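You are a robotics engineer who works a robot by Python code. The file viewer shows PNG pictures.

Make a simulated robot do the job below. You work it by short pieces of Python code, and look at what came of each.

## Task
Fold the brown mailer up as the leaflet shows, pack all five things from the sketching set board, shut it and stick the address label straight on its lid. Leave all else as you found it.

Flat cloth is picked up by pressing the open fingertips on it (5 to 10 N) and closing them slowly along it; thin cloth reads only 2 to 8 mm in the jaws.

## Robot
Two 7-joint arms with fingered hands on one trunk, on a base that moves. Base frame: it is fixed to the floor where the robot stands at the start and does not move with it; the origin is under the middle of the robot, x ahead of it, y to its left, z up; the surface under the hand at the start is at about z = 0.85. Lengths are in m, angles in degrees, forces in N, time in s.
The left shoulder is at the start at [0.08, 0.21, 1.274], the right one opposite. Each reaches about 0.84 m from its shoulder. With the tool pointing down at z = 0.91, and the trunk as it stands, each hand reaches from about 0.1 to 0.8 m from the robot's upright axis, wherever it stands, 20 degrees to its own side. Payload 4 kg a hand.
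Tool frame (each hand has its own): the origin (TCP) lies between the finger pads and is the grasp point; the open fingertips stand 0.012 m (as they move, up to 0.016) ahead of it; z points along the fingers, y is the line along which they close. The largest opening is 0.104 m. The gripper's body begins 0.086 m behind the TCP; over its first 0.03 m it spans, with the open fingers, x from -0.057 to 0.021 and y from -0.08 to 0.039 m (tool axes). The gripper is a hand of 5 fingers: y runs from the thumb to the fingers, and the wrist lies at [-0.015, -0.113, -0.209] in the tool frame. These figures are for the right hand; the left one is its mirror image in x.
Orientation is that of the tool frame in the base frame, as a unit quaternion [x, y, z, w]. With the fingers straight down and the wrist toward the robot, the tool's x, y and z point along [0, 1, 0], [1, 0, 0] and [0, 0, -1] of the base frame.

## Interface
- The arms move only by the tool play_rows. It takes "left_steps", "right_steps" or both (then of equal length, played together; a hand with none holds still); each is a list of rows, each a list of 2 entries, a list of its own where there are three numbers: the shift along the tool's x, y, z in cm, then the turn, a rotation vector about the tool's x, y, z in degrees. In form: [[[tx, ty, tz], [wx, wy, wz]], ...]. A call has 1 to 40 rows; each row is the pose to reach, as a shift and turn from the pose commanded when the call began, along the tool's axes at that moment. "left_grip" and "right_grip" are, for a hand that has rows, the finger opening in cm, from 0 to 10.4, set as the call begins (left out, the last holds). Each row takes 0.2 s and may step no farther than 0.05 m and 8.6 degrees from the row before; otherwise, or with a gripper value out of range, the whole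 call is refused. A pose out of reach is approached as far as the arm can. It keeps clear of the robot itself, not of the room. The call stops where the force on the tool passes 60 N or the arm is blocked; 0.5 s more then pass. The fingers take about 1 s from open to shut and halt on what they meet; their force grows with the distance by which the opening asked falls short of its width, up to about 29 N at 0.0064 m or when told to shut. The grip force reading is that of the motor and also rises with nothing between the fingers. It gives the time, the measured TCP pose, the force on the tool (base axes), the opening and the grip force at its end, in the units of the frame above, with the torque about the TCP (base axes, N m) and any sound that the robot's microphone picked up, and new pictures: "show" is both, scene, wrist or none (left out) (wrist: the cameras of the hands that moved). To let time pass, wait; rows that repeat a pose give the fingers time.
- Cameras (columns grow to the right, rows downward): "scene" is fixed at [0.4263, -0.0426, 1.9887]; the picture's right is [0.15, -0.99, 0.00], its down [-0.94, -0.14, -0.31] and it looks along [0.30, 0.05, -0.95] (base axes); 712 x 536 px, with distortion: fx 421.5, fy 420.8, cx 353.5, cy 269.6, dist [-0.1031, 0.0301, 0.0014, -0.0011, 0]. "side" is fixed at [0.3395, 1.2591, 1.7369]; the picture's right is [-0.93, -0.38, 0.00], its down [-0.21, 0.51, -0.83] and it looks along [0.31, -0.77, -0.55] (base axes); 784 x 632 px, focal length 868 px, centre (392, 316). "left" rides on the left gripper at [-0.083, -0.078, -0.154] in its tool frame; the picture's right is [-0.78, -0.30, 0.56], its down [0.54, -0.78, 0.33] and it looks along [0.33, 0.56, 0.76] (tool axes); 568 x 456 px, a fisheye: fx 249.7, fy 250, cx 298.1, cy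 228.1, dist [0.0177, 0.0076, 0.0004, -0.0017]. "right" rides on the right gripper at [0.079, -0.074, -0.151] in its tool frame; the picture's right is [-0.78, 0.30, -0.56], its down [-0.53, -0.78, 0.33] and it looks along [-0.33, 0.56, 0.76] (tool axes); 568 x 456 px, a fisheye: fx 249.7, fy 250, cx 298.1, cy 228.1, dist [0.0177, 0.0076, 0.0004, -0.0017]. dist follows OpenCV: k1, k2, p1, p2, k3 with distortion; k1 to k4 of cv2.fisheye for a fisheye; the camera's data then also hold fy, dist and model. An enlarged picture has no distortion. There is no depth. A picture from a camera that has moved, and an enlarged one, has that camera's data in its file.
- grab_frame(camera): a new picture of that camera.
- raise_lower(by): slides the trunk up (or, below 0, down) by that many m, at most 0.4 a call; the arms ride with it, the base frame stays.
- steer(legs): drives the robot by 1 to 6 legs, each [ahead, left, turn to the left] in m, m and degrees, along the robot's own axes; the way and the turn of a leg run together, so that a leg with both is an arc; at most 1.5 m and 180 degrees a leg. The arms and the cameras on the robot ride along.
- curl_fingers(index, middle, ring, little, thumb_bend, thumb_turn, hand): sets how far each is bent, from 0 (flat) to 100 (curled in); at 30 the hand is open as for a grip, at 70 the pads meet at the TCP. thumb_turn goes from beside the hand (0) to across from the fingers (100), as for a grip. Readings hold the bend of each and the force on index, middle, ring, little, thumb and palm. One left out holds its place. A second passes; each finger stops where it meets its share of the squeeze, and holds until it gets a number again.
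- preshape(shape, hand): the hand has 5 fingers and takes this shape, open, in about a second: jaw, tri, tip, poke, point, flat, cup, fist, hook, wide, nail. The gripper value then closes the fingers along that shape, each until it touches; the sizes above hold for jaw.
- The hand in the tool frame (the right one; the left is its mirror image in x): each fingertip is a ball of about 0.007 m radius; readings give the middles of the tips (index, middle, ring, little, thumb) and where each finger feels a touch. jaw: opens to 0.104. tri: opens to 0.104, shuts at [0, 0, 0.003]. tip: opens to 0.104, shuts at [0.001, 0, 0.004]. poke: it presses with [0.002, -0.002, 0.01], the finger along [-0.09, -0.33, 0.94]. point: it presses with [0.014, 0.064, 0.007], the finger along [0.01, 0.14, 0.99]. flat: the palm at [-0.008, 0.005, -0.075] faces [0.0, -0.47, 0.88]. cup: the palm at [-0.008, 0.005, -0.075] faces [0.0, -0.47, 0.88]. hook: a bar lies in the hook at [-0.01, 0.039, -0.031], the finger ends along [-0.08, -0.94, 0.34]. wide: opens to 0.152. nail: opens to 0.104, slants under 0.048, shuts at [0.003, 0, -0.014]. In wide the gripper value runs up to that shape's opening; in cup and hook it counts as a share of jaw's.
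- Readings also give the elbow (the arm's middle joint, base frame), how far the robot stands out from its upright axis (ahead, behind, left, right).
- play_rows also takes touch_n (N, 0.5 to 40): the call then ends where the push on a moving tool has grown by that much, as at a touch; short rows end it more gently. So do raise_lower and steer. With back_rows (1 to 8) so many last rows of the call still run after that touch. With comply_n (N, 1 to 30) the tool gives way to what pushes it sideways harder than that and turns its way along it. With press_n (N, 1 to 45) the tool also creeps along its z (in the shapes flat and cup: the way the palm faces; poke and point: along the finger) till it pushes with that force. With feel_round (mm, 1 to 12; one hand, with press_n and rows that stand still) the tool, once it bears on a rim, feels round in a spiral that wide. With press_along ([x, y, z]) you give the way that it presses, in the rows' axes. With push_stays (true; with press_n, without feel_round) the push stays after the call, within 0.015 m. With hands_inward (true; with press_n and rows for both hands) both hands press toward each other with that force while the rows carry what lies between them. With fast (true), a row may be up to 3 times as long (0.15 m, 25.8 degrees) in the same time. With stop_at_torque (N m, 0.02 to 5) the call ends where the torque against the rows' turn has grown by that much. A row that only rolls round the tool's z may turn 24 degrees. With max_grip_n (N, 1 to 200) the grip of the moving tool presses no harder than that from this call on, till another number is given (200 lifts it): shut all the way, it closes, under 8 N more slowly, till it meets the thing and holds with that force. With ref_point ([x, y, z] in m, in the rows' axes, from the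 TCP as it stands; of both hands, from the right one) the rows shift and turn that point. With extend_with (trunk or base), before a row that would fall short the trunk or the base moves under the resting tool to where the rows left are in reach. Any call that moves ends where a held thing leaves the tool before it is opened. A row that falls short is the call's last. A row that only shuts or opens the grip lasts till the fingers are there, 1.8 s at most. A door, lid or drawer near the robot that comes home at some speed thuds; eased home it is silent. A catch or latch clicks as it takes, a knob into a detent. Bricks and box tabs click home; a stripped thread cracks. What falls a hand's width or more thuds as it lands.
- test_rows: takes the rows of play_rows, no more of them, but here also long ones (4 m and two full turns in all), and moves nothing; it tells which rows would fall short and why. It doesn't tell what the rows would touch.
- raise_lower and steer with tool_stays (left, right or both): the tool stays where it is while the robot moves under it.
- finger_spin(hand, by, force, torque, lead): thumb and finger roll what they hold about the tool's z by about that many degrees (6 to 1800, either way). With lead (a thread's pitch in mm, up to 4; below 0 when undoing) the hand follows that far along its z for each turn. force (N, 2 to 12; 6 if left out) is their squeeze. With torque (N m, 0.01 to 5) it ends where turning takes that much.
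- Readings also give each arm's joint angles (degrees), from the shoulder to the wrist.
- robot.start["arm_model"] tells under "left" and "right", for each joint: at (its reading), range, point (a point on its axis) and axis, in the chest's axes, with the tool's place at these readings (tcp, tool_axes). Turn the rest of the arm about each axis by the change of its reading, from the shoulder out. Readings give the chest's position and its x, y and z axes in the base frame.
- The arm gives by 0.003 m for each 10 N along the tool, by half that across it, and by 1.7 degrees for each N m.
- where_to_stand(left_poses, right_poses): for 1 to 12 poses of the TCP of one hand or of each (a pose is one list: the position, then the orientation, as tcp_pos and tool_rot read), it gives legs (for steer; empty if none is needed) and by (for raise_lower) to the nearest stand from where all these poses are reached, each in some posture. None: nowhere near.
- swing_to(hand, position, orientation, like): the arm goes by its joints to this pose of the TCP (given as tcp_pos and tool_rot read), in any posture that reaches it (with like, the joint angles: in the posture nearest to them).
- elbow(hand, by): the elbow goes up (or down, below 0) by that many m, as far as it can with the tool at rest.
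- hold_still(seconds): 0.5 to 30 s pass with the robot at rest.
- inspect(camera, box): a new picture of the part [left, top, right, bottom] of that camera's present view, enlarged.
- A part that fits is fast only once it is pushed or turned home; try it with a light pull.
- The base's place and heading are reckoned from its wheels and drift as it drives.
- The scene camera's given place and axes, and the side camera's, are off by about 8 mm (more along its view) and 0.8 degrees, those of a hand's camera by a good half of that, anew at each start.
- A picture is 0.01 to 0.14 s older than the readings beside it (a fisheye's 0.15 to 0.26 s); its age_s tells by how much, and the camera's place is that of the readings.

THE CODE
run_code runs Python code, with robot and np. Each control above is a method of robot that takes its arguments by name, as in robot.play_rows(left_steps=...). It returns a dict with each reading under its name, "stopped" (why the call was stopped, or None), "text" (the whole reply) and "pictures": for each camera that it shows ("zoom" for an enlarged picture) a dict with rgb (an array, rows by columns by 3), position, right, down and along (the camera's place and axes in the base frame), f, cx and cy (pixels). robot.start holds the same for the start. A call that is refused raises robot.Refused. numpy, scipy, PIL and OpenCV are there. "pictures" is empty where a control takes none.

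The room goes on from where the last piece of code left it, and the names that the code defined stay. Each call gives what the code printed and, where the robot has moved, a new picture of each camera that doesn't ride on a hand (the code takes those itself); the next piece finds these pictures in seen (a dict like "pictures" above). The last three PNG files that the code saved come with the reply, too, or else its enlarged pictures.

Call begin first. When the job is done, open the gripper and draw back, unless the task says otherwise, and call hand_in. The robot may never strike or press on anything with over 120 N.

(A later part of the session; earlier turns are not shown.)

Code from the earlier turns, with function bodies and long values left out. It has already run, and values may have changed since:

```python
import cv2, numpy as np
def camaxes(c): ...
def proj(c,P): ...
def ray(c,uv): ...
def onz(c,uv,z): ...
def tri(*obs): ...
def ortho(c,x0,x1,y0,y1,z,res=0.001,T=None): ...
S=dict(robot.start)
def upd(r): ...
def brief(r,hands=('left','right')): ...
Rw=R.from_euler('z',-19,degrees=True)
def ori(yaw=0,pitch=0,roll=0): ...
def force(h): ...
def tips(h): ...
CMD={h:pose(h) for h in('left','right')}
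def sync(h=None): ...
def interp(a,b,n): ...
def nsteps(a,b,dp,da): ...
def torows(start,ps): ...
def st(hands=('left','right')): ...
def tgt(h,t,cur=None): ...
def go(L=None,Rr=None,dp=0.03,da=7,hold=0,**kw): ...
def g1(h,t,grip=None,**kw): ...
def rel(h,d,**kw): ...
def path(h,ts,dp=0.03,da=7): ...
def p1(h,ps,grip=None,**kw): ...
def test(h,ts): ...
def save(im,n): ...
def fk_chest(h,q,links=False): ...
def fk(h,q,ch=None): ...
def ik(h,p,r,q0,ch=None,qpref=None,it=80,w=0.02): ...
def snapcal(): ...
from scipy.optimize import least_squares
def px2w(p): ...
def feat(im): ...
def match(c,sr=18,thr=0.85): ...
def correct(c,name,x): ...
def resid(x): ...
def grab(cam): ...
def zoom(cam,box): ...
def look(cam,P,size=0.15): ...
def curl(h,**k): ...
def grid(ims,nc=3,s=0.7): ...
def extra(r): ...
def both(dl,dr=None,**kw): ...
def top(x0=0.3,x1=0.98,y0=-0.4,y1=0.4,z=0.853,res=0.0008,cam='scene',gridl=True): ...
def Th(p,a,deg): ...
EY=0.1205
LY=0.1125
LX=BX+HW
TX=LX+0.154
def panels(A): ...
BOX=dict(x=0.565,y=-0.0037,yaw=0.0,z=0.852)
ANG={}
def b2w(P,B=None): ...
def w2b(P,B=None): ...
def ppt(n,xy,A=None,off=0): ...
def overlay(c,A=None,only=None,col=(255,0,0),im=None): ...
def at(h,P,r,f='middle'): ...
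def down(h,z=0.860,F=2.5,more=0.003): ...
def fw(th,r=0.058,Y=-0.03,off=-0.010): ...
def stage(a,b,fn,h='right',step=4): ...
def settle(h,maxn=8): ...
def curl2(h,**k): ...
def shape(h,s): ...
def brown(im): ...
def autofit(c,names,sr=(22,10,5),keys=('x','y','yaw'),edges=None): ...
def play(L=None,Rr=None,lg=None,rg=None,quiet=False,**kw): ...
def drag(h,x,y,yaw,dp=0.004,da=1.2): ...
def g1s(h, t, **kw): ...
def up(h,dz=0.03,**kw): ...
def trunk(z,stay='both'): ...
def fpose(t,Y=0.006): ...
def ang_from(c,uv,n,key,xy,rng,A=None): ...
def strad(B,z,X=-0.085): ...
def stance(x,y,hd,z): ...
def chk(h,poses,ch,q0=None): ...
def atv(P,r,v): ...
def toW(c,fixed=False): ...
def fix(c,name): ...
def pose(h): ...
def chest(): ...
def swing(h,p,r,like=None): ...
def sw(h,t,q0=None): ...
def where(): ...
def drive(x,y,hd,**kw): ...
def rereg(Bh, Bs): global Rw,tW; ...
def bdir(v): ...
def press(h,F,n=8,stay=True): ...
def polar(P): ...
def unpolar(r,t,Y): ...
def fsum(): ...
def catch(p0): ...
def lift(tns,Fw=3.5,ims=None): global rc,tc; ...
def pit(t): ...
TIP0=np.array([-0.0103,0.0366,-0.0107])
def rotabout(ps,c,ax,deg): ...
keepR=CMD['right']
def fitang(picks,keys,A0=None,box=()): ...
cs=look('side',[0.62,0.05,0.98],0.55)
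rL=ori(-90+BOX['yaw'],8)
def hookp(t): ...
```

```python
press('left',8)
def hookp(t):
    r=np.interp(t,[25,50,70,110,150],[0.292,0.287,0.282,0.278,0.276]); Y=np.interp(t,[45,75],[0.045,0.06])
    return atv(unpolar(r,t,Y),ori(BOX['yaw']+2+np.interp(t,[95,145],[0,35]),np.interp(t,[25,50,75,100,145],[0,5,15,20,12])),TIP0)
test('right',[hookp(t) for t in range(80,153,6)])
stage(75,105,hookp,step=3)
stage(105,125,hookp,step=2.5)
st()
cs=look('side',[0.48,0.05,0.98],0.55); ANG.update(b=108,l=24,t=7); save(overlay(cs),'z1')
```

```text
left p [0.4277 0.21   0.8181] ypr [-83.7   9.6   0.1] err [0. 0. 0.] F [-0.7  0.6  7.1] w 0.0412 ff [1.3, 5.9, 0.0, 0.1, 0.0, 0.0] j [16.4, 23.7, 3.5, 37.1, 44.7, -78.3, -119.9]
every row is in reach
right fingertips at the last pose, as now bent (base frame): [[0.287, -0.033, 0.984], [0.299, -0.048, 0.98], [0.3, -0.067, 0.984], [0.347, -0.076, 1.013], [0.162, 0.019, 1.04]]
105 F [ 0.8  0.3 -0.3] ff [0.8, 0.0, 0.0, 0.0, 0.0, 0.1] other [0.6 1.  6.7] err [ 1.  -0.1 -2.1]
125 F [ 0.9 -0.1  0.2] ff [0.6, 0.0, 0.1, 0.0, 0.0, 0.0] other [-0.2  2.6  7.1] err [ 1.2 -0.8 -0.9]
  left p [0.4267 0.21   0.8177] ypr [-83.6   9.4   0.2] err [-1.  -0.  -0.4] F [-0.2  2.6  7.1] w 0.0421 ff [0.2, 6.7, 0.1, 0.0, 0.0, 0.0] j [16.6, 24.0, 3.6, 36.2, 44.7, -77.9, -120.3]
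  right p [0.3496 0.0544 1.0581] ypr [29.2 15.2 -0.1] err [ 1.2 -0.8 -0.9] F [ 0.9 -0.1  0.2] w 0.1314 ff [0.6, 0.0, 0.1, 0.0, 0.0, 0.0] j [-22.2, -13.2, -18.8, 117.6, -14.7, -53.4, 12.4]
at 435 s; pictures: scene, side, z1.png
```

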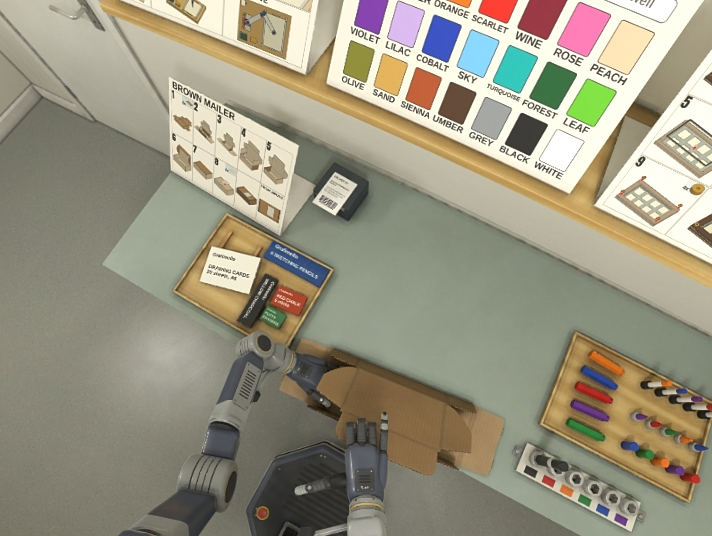

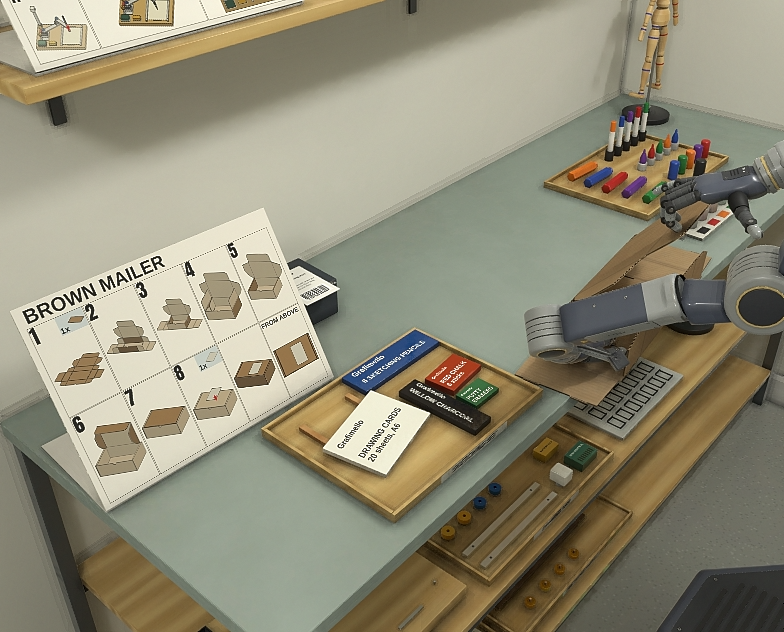

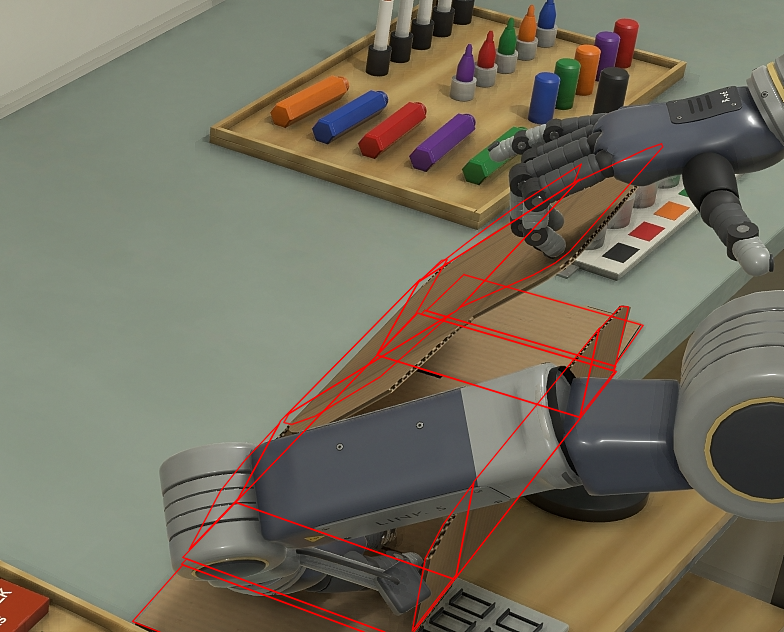

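```python
stage(125,138,hookp,step=2.5)
stage(138,148,hookp,step=2.5)
st()
cs=look('side',[0.45,0.05,0.95],0.5); cc=look('scene',[0.47,0.0,0.93],0.6); ANG.update(b=130,l=28,t=7); a=overlay(cs); b=overlay(cc)
stage(148,110,hookp,step=3)
stage(110,80,hookp,step=3)
cs2=look('side',[0.52,0.05,1.0],0.55); ANG.update(b=88,l=8,t=0); save(a,'z1'); save(b,'z2'); save(overlay(cs2),'z3')
```

```text
138 F [-0.3 -0.4 -0.1] ff [0.4, 0.0, 0.0, 0.0, 0.1, 0.0] other [-0.2  2.9  6.6] err [ 1.6 -1.  -1.6]
148 F [1.1 0.8 0.8] ff [0.8, 0.0, 0.1, 0.0, 0.1, 0.0] other [-0.2  2.6  6.1] err [ 0.9 -1.3 -2.6]
  left p [0.4264 0.2094 0.8145] ypr [-83.5   9.5   0.4] err [-1.3 -0.6 -3.6] F [-0.2  2.6  6.1] w 0.044 ff [0.1, 5.5, 1.5, 0.2, 0.1, 0.1] j [16.6, 24.5, 3.7, 34.9, 44.9, -77.5, -121.0]
  right p [0.2764 0.0371 0.9776] ypr [43.5 12.  -0. ] err [ 0.9 -1.3 -2.6] F [1.1 0.8 0.8] w 0.1316 ff [0.8, 0.0, 0.1, 0.0, 0.1, 0.0] j [-29.7, -27.8, -8.0, 113.0, 3.9, -36.8, -10.3]
110 F [ 0.   0.2 -1.6] ff [0.3, 0.1, 0.1, 0.1, 0.0, 0.0] other [-0.7  3.6  8.4] err [-0.   0.5 -2. ]
80 F [ 0.1  0.4 -0.3] ff [0.0, 0.1, 0.1, 0.1, 0.0, 0.0] other [0.3 3.1 8.3] err [-0.2 -0.6 -1.4]
at 446 s; pictures: scene, side, z1.png, z2.png, z3.png
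```

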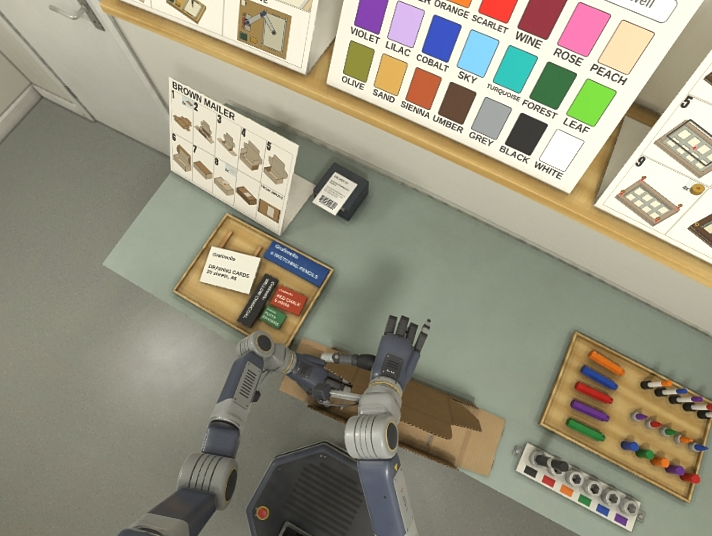

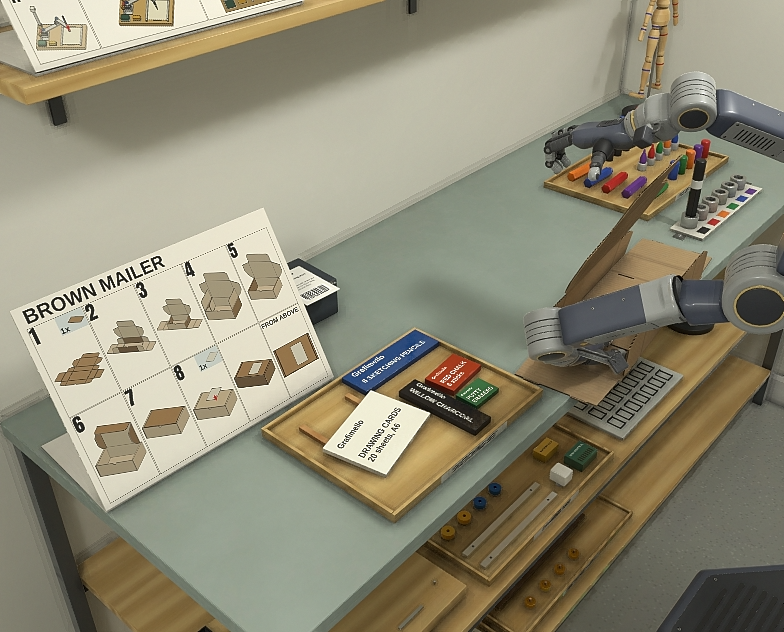

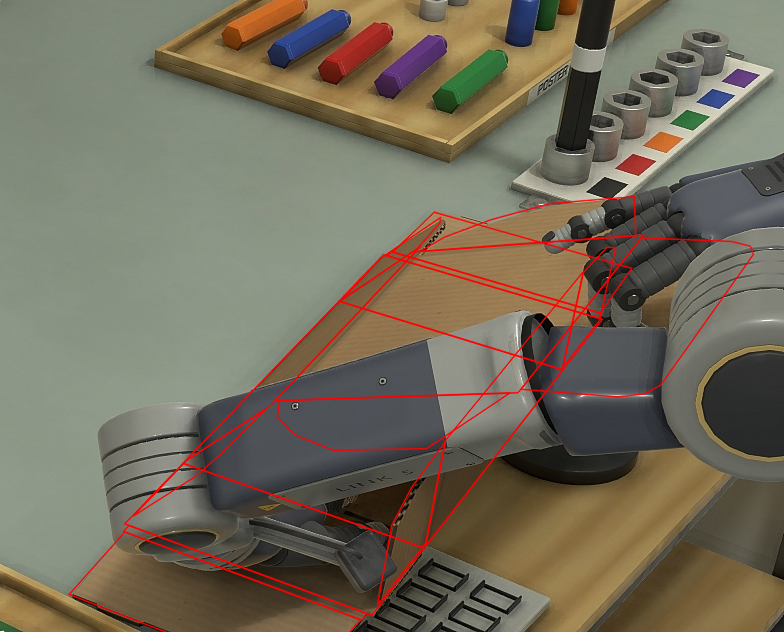

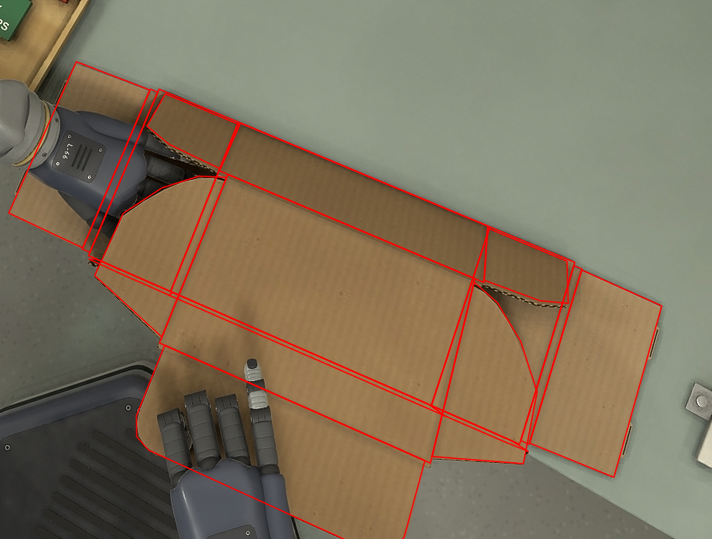

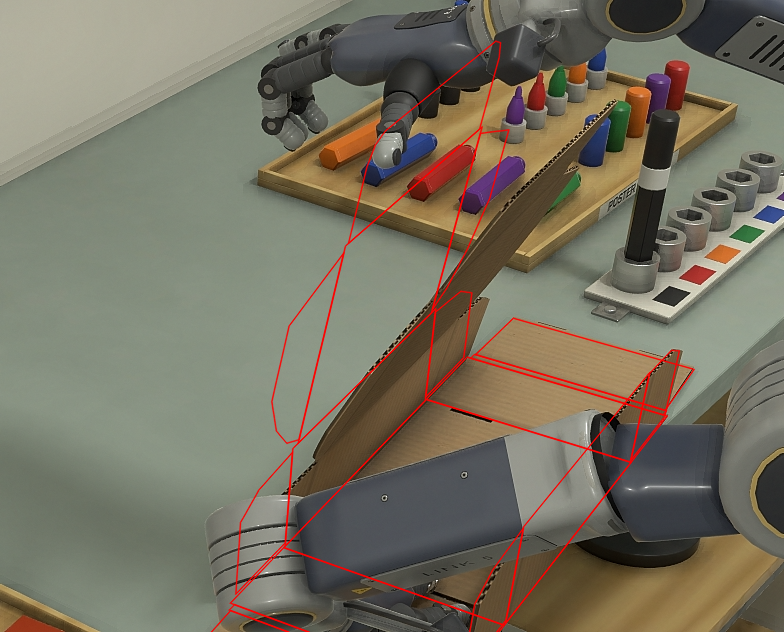

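```python
up('right',0.06)
g1('right',([0.30,-0.05,1.19],ori(15,20)),quiet=True)
shape('right','flat')
cs=look('side',[0.50,0.05,1.0],0.5); cc=look('scene',[0.5,0.0,0.95],0.7); ANG.update(b=97,l=17,t=1)
save(overlay(cs),'z1'); save(overlay(cc),'z2'); st()
```

```text
>> right hand out of reach, approached as far as the arm can: row 10 (row 10: the arm would meet the robot's body; short by 0.032 m and 1.0 degrees)
  !! resync right [28.9 15.5 -4.5] 1.0
right [0.0, 0.0, 0.0, 1.0, 70.0, 0.0] [[0.0108, 0.0959, -0.0231], [-0.0097, 0.1061, -0.019], [-0.0319, 0.0973, -0.0235], [-0.0549, 0.0749, -0.0363], [0.04, 0.0574, -0.0477]]
  left p [0.4272 0.21   0.8094] ypr [-83.6   9.5   0.4] err [-0.5  0.  -8.7] F [-1.   2.1  7.4] w 0.0459 ff [0.0, 5.0, 1.3, 1.2, 0.1, 0.0] j [16.7, 25.2, 3.7, 32.8, 45.0, -76.4, -122.1]
  right p [ 0.3287 -0.0369  1.1862] ypr [14.2 19.5 -0.1] err [-0.1 -2.4  0.7] F [ 0.4 -0.8  0.1] w 0.0 ff [0.0, 0.0, 0.1, 0.1, 0.0, 0.0] j [-19.8, -13.8, -20.9, 144.2, -24.9, -77.3, 16.6]
at 452 s; pictures: scene, side, z1.png, z2.png
```

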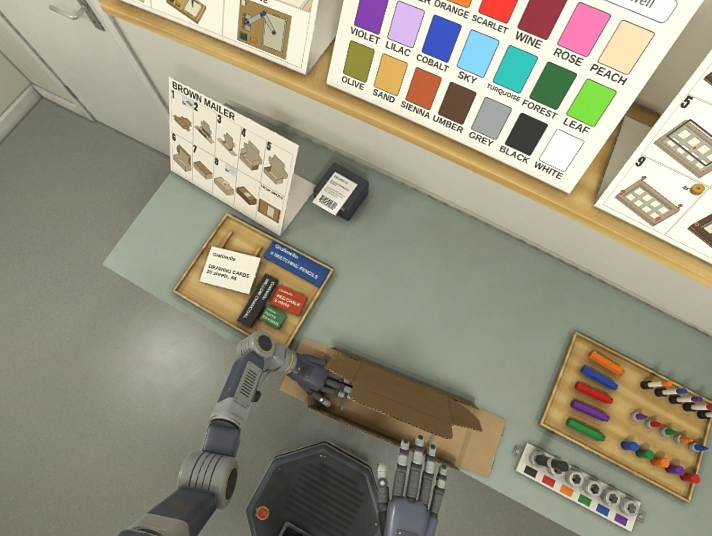

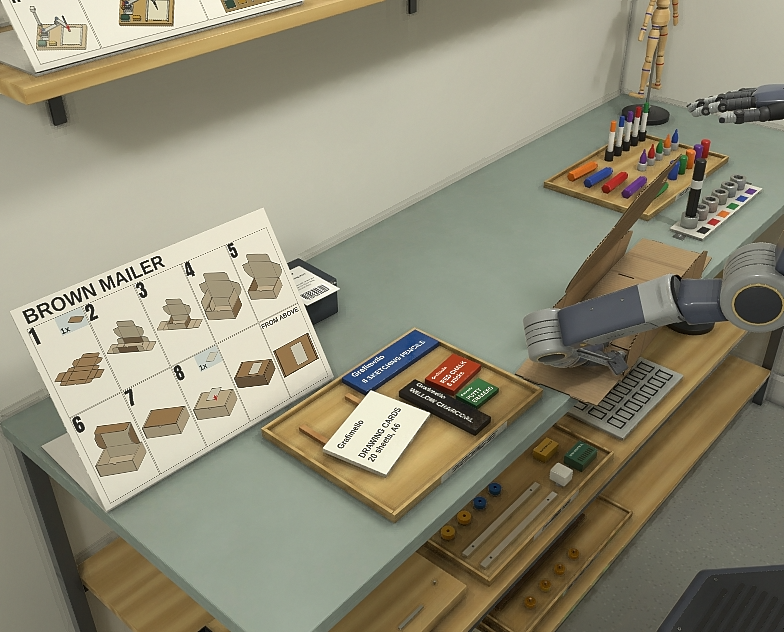

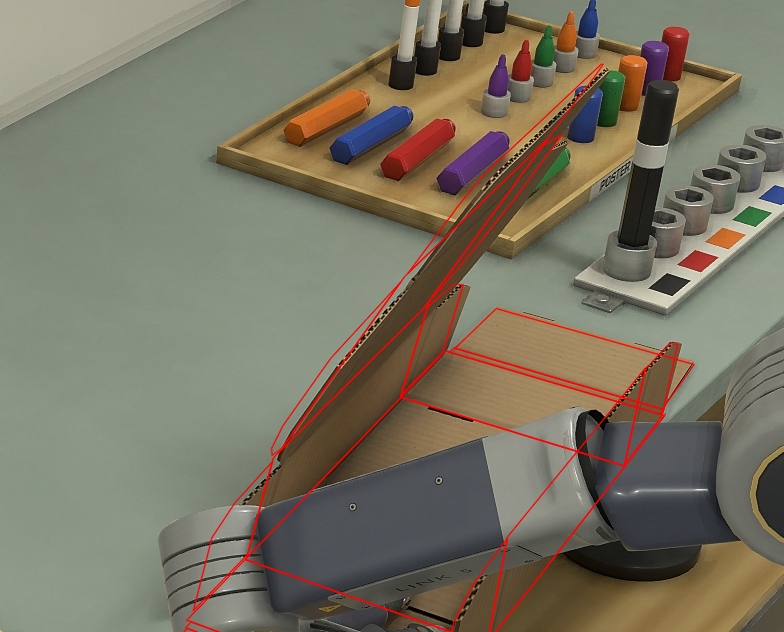

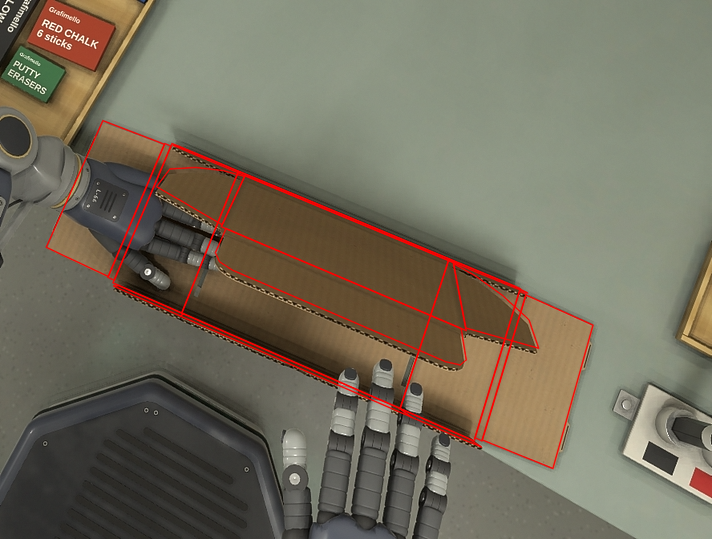

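```python
def backp(t): return at('right',unpolar(0.265,t,0.045),ori(BOX['yaw']+np.interp(t,[80,120],[15,40]),10))
g1('right',at('right',unpolar(0.33,122,0.0),ori(BOX['yaw']+40,10)),quiet=True)
g1('right',backp(123),dp=0.015)
print(w2b(tips('right')))
stage(123,90,backp,step=3); stage(90,75,backp,step=3); stage(75,58,backp,step=3)
cs=look('side',[0.58,0.05,1.0],0.55); a=overlay(cs,dict(ANG,b=62,l=-8,t=-5))
stage(58,112,backp,step=3)
cs=look('side',[0.52,0.05,1.0],0.5); ANG.update(b=90,l=8,t=0)
save(a,'z1'); save(overlay(cs),'z2')
```

```text
>> right hand out of reach, approached as far as the arm can: row 1 (row 1: the arm would meet the robot's body; short by 0.012 m and 4.0 degrees)
  !! resync right [30.6 27.2 84.4] 30.8
  right p [ 0.3205 -0.0166  1.0366] ypr [46.1 10.2  0. ] err [-0.4  1.1 -0.5] F [-0.1 -0.4  0.5] w 0.0 ff [0.0, 0.0, 0.1, 0.0, 0.0, 0.0] j [-21.8, -20.9, 4.3, 121.8, 25.2, -59.6, -32.3]
[[-0.086   0.0547  0.2243]
 [-0.0646  0.0459  0.2221]
 [-0.0576  0.0228  0.2249]
 [-0.0615 -0.0105  0.2335]
 [-0.1371  0.05    0.2417]]
90 F [ 0.1 -0.4  0. ] ff [0.1, 0.1, 0.0, 0.1, 0.0, 0.0] other [-0.2  2.5  7.6] err [0.8 0.8 0.6]
75 F [0.1 0.3 1.2] ff [0.1, 0.3, 0.0, 0.0, 0.0, 0.0] other [0.  2.  8.3] err [-0.3  0.2 -0.5]
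58 F [-0.4  0.7 -0.8] ff [0.0, 0.1, 0.0, 0.1, 0.0, 0.0] other [0.1 1.2 6.8] err [-2.6  0.4  1.2]
112 F [0.1 0.4 0.5] ff [0.1, 0.1, 0.0, 0.1, 0.0, 0.0] other [-0.6  2.   6.7] err [-0.1 -0.   1.3]
at 467 s; pictures: scene, side, z1.png, z2.png
```

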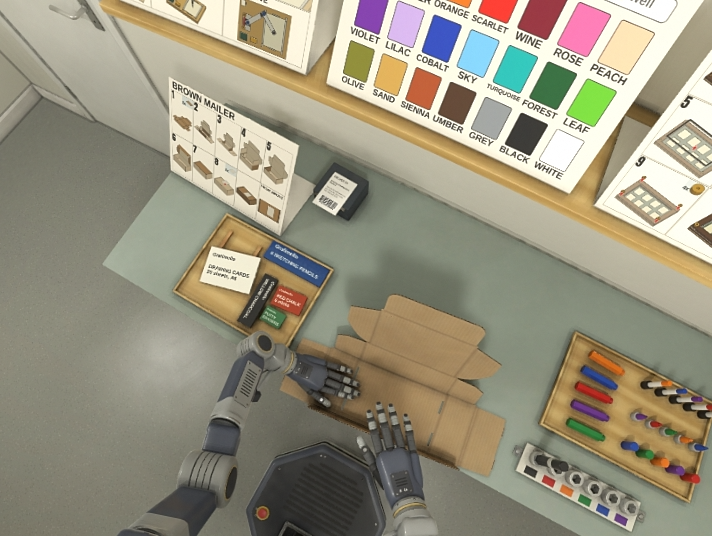

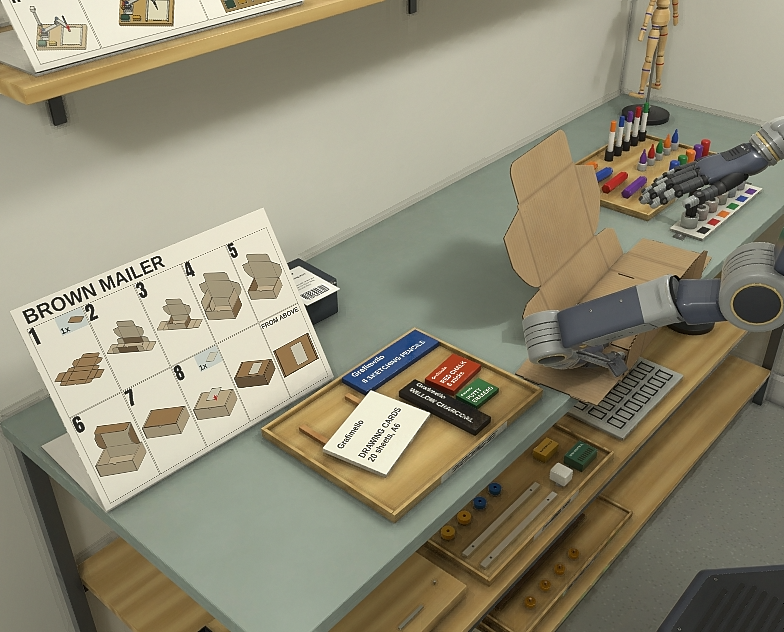

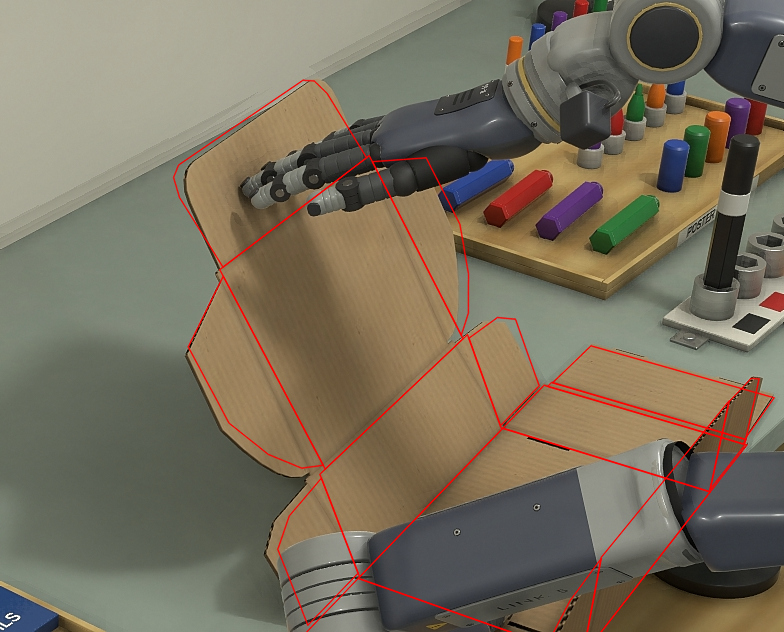

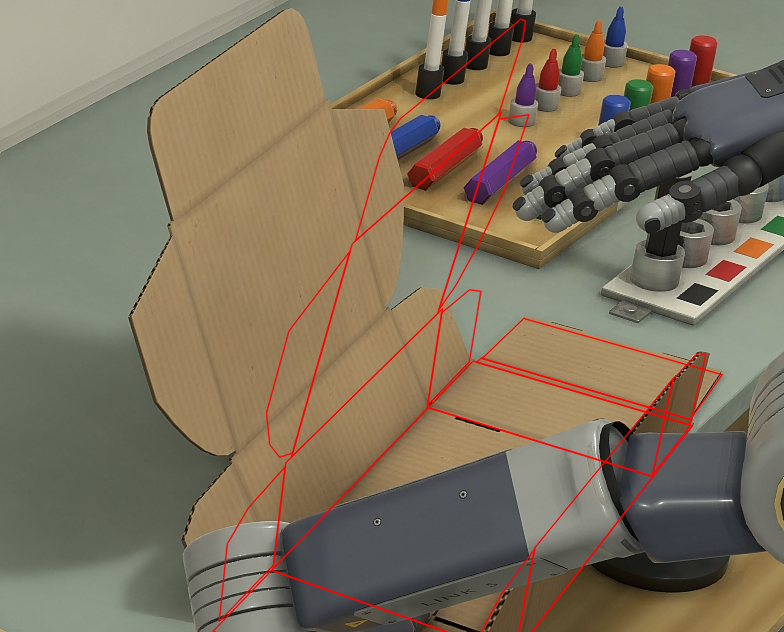

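```python
fitang([(cs,'b',(LX,-EY),(388,310)),(cs,'l',(TX,LY),(169,224)),(cs,'l',(TX,-LY),(333,104))],['b','l'])
up('left',0.025,hold=2)
curl2('left',index=7,middle=4,ring=6,little=5)
g1('left',at('left',b2w([-0.008,0.098,0.016]),ori(-90+BOX['yaw'],5)),quiet=True)
down('left',F=3,more=0); press('left',6)
g1('right',([0.45,0.03,1.20],ori(15,15)),quiet=True)
shape('right','hook'); curl2('right',little=0,thumb_bend=0,thumb_turn=0)
g1('right',atv(unpolar(0.345,58,0.055),ori(BOX['yaw']+2,12),TIP0))
g1('right',atv(unpolar(0.290,57,0.055),ori(BOX['yaw']+2,10),TIP0),dp=0.012)
save(overlay(look('side',[0.62,0.05,1.03],0.5)),'z1')
```

```text
{'b': 59.9, 'l': 9.0} {} res [-2.1 -3.4  1.6 -1.2 -2.5 -5.5]
  !! resync left [ -1.1  -0.8 -15.2] 1.5
left [5.0, 3.0, 0.0, 6.0, 70.0, 0.0] [[-0.0111, 0.091, -0.0183], [0.0106, 0.1028, -0.0162], [0.0318, 0.0965, -0.0233], [0.0545, 0.0716, -0.0339], [-0.0409, 0.0576, -0.0467]]
  >> stopped in row 7 (left hand): the force on the tool changed by as much as was asked; the commanded pose now lies on the row's line, as far along as the tool got
  left p [0.4294 0.2055 0.8347] ypr [-83.5   5.5   0.1] err [0. 0. 0.] F [ 0.4 -0.5  3.8] w 0.039 ff [1.8, 2.2, 0.0, 0.0, 0.0, 0.1] j [14.4, 20.7, 2.1, 46.2, 42.0, -79.1, -112.9]
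[[0.4287 0.1188 0.859 ]
 [0.4504 0.108  0.8581]
 [0.4712 0.1151 0.8659]
 [0.4911 0.1441 0.8755]
 [0.3952 0.1488 0.8873]]
  left p [0.4271 0.2053 0.8325] ypr [-83.7   6.2   0.3] err [0. 0. 0.] F [-0.8  0.2  7.5] w 0.0387 ff [1.6, 5.4, 0.0, 0.0, 0.1, 0.0] j [14.6, 21.1, 2.2, 45.0, 42.6, -78.8, -113.9]
right [60.0, 52.0, 57.0, 67.0, 34.0, 14.0] [[0.0085, 0.0333, -0.0163], [-0.01, 0.0367, -0.0105], [-0.0275, 0.032, -0.0162], [-0.0459, 0.0222, -0.0305], [0.0485, 0.0489, -0.0415]]
right [60.0, 52.0, 57.0, 0.0, 0.0, 6.0] [[0.0085, 0.0333, -0.0163], [-0.01, 0.0367, -0.0105], [-0.0275, 0.032, -0.0162], [-0.0543, 0.0763, -0.0355], [0.1075, -0.0468, -0.0894]]
  right p [0.6871 0.0996 1.1279] ypr [ 8.3 12.4 -0.3] err [-0.3  0.3  1.4] F [-0.2  0.3  0.4] w 0.1312 ff [0.1, 0.0, 0.1, 0.0, 0.1, 0.1] j [-25.7, 55.0, -4.5, 46.4, -15.6, -55.4, 25.1]
  right p [0.663  0.0984 1.0798] ypr [ 8.2 10.4  0. ] err [0.9 1.9 1.5] F [-0.4  0.4  0.1] w 0.1312 ff [0.1, 0.1, 0.0, 0.0, 0.0, 0.1] j [-26.4, 48.7, -4.7, 49.1, -16.3, -53.9, 27.1]
at 489 s; pictures: scene, side, z1.png
```

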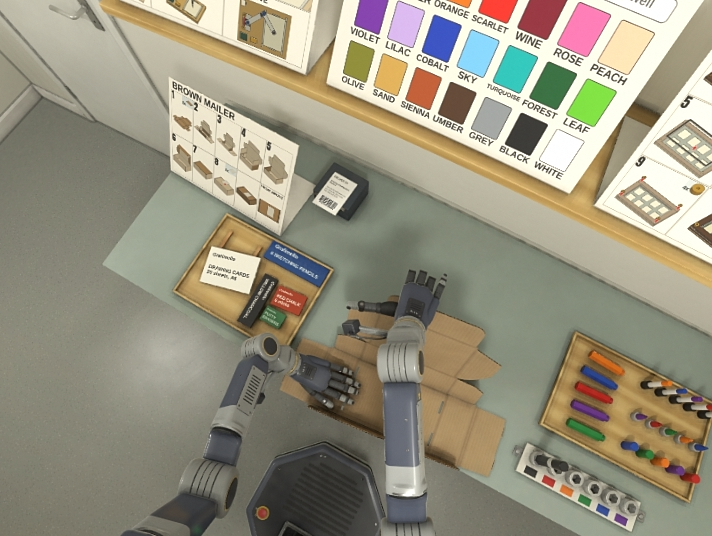

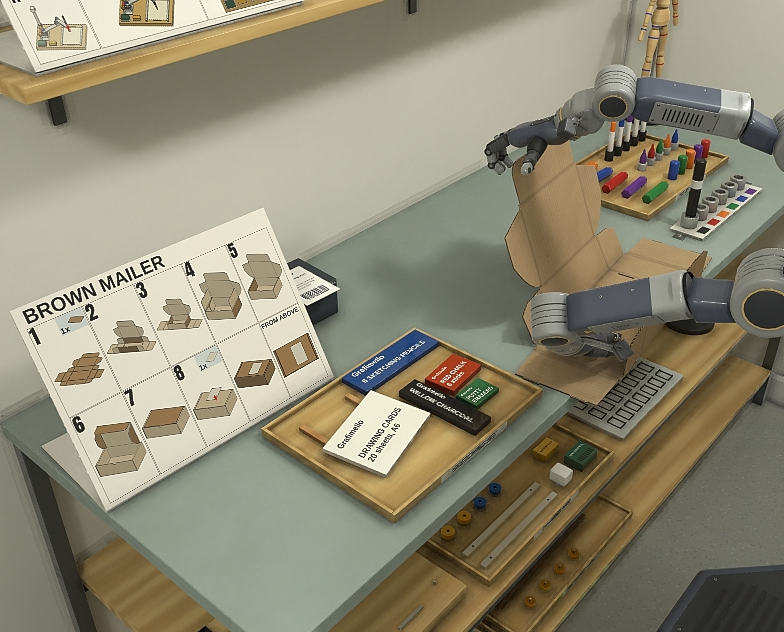

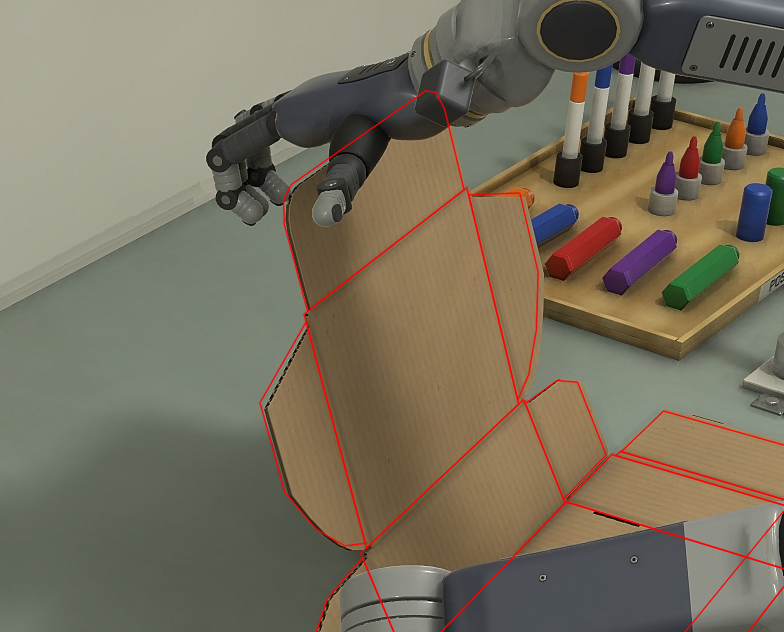

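```python
def hookp(t):
    r=np.interp(t,[57,70,110,150],[0.290,0.280,0.274,0.270]); Y=np.interp(t,[57,75],[0.055,0.06])
    return atv(unpolar(r,t,Y),ori(BOX['yaw']+2+np.interp(t,[95,145],[0,30]),np.interp(t,[57,75,100,145],[10,15,20,12])),TIP0)
stage(57,110,hookp,step=3); stage(110,143,hookp,step=2.5)
stage(143,92,hookp,step=3)
up('right',0.07)
cs=look('side',[0.52,0.05,1.0],0.5); ANG.update(b=93,l=16,t=1); save(overlay(cs),'z1')
```

```text
110 F [-0.1  0.2  0.4] ff [0.2, 0.0, 0.0, 0.0, 0.0, 0.0] other [-1.   0.8  4.9] err [-0.4  0.8  0.5]
143 F [ 1.2 -1.1  0.7] ff [0.7, 0.0, 0.1, 0.0, 0.0, 0.1] other [-0.9  0.8  6.8] err [0.6 0.4 1.3]
92 F [-0.   0.3  0.1] ff [0.0, 0.0, 0.0, 0.1, 0.0, 0.0] other [-0.2  0.   6. ] err [-0.7  1.3  2.2]
at 504 s; pictures: scene, side, z1.png
```

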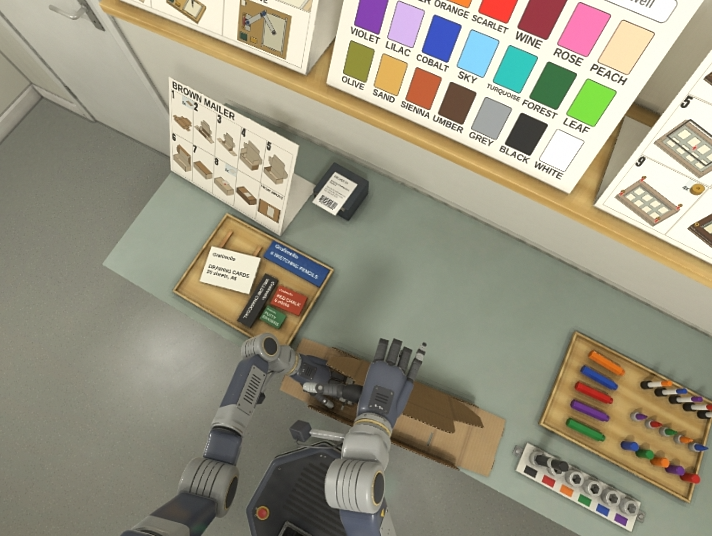

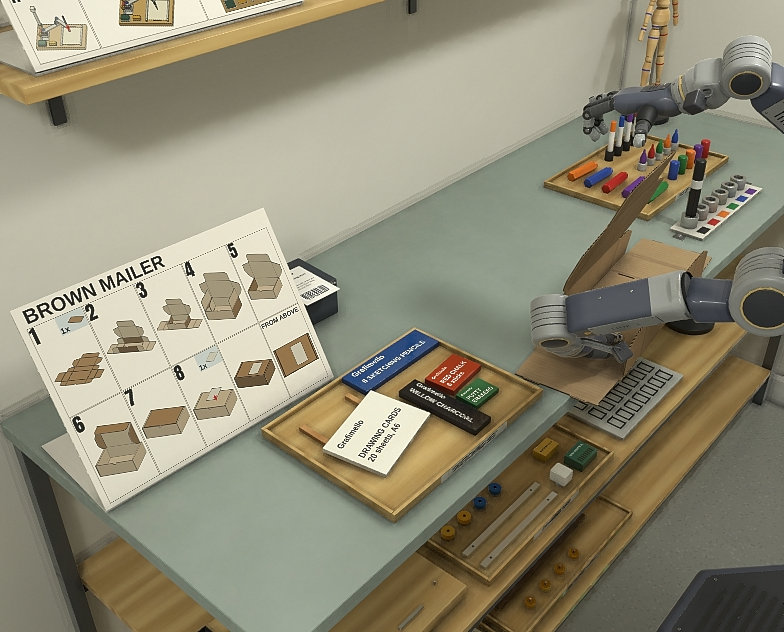

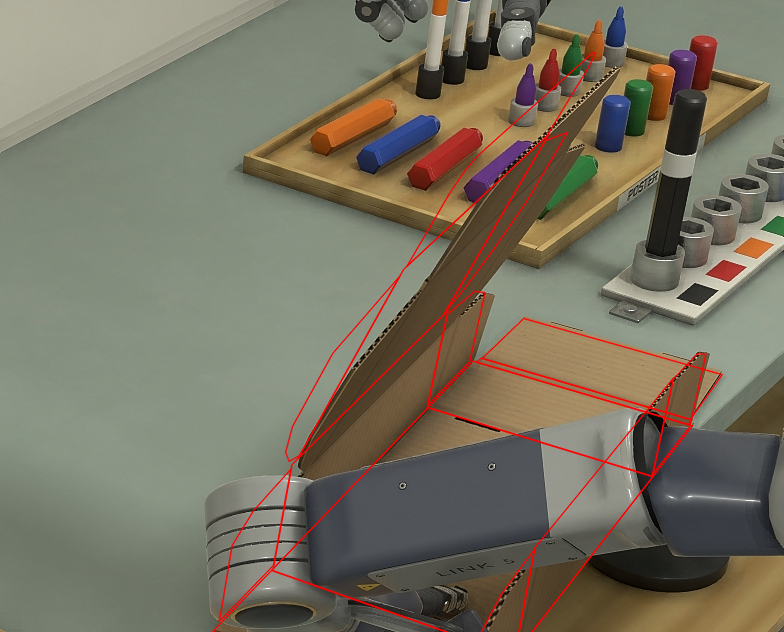

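```python
ANG.update(b=96,l=16.5)
g1('right',([0.42,-0.24,1.21],ori(40,10)),quiet=True)
shape('right','wide')
g1('right',([0.36,-0.20,1.05],ori(65,0)),quiet=True)
a=look('side',[0.52,-0.37,0.93],0.3); b=look('scene',[0.52,-0.37,0.93],0.3); save(a,'z1'); save(b,'z2')
up('left',0.03,hold=2); g1('left',([0.42,0.32,0.93],ori(-80,0)),quiet=True)
trunk(1.36)
st()
```

```text
right [14.0, 16.0, 13.0, 0.0, 0.0, 100.0] [[0.0057, 0.0826, -0.0141], [-0.0116, 0.083, -0.0127], [-0.0283, 0.0836, -0.0173], [-0.0457, 0.0778, -0.0387], [0.0008, -0.0837, -0.015]]
  !! resync left [ -0.5  -1.3 -17.3] 1.3
chest [0.0021, 0.0306, 1.3599]
  left p [0.42   0.3211 0.9299] ypr [-79.8   0.1   0.2] err [0. 0. 0.] F [-0.  -0.5 -0.6] w 0.0392 ff [0.0, 0.1, 0.0, 0.0, 0.1, 0.0] j [26.1, 23.7, 5.1, 74.7, 34.5, -108.9, -102.0]
  right p [ 0.3603 -0.2003  1.0517] ypr [65.1 -0.   0. ] err [0. 0. 0.] F [-0.3 -0.   0.1] w 0.1517 ff [0.0, 0.0, 0.0, 0.1, 0.0, 0.0] j [47.1, 16.0, -23.4, 112.0, 49.4, -115.5, -62.7]
at 516 s; pictures: scene, side, z1.png, z2.png
```

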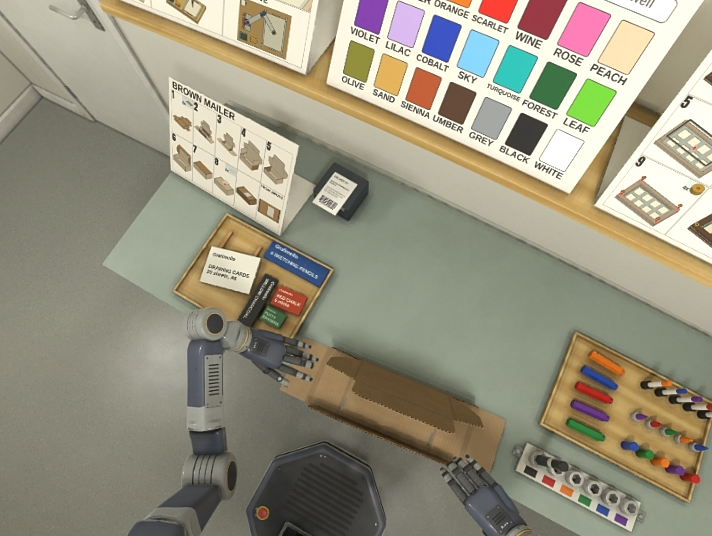

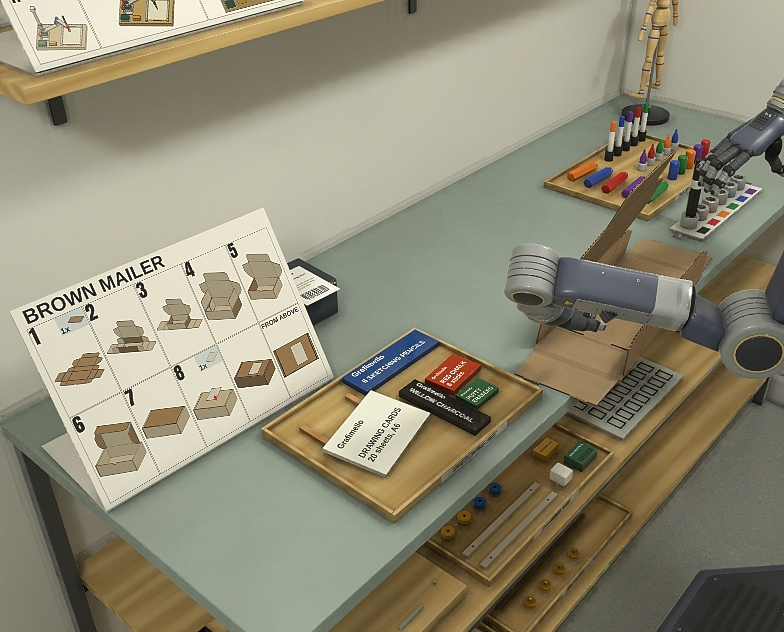

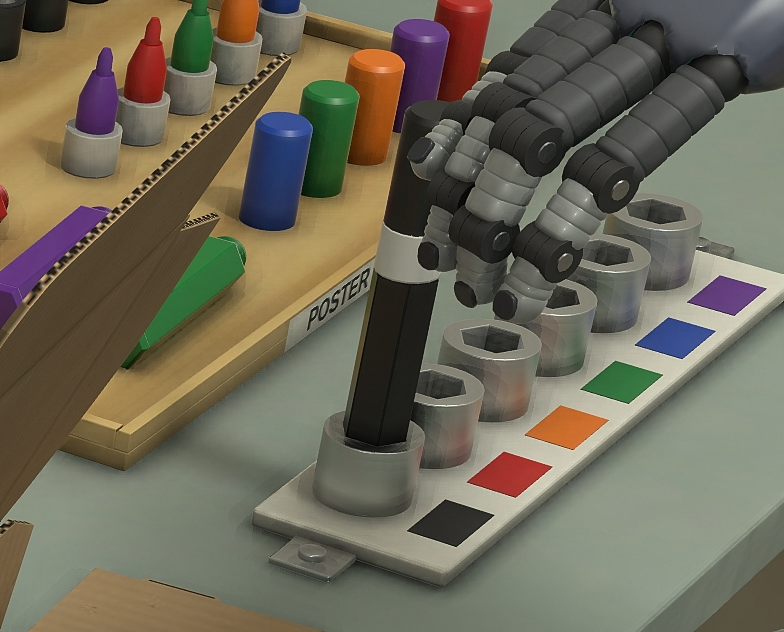

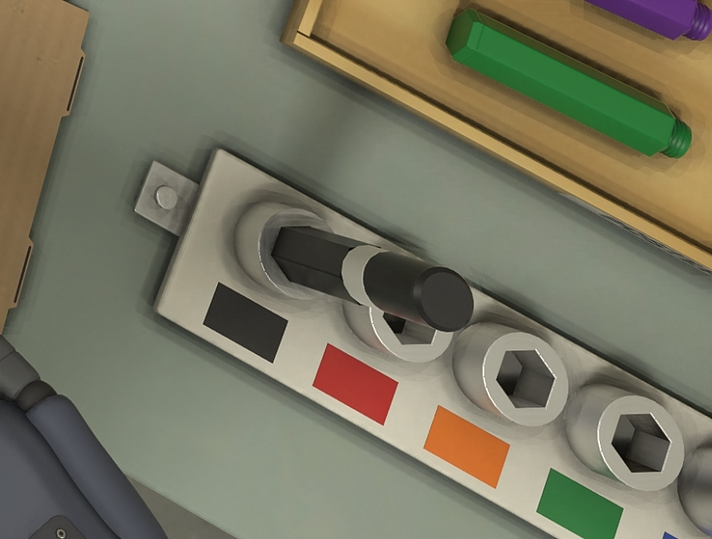

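```python
print('marker top',tri((a,(432,112)),(b,(444,298))))
c=look('scene',[0.5,0,0.85],0.8); autofit(c,['iR','sR','iL'],sr=(10,5))
rH=ori(BOX['yaw']+85,1.0)
g1('right',(b2w([-0.075,-0.07,0.11]),rH),grip=14,quiet=True)
g1('right',(b2w([-0.048,-0.06,0.09]),rH),dp=0.01,quiet=True)
g1('right',(b2w([-0.036,-0.05,0.025]),rH),dp=0.012)
down('right',F=4,more=0); press('right',13)
print(w2b(tips('right')))
curl2('left',index=0,middle=100,ring=100,little=100,thumb_bend=100,thumb_turn=95)
save(overlay(look('side',[0.47,0.05,0.93],0.5)),'z1')
```

```text
marker top (array([ 0.5204, -0.3688,  1.0094]), [np.float64(0.0011614899337016448), np.float64(0.001161489933701904)])
fit {'x': 0.4668, 'y': 0.0088, 'yaw': 6.3198, 'z': 0.852} n 90 / 122 med 0.43681664580373963
  right p [ 0.4367 -0.044   0.8752] ypr [91.2  0.8 -0.2] err [ 0.2  0.8 -1.8] F [ 0.2 -0.2  0.1] w 0.1415 ff [0.1, 0.1, 0.0, 0.0, 0.0, 0.0] j [21.2, 22.6, -35.7, 68.9, 50.5, -81.2, -83.2]
  >> stopped in row 6 (right hand): the force on the tool changed by as much as was asked; the commanded pose now lies on the row's line, as far along as the tool got
  right p [ 0.4379 -0.0433  0.8512] ypr [91.2  0.9 -0.3] err [0. 0. 0.] F [-0.2  0.2  0.6] w 0.1401 ff [0.0, 0.4, 0.0, 0.0, 0.9, 0.0] j [20.0, 22.7, -35.5, 63.9, 51.1, -77.5, -86.3]
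[[ 0.4304  0.034   0.8609]
 [ 0.447   0.0349  0.8615]
 [ 0.4638  0.0357  0.8645]
 [ 0.4808  0.0298  0.8843]
 [ 0.4404 -0.122   0.86  ]]
  right p [ 0.4398 -0.045   0.8505] ypr [91.1  0.8 -0.7] err [0. 0. 0.] F [-1.4 -2.4 14.8] w 0.1407 ff [1.7, 4.9, 0.0, 0.0, 8.4, 0.0] j [19.9, 22.8, -35.4, 63.4, 51.1, -77.0, -86.7]
[[-0.0321  0.0229  0.0074]
 [-0.015   0.0268  0.0087]
 [ 0.0016  0.0251  0.0119]
 [ 0.0178  0.0174  0.0318]
 [-0.0398 -0.1288  0.0065]]
left [0.0, 93.0, 86.0, 91.0, 100.0, 84.0] [[-0.0127, 0.0954, -0.0254], [0.0097, -0.0029, -0.0476], [0.023, -0.0237, -0.0313], [0.0399, -0.0223, -0.0477], [-0.0196, 0.0355, -0.0368]]
at 531 s; pictures: scene, side, z1.png
```

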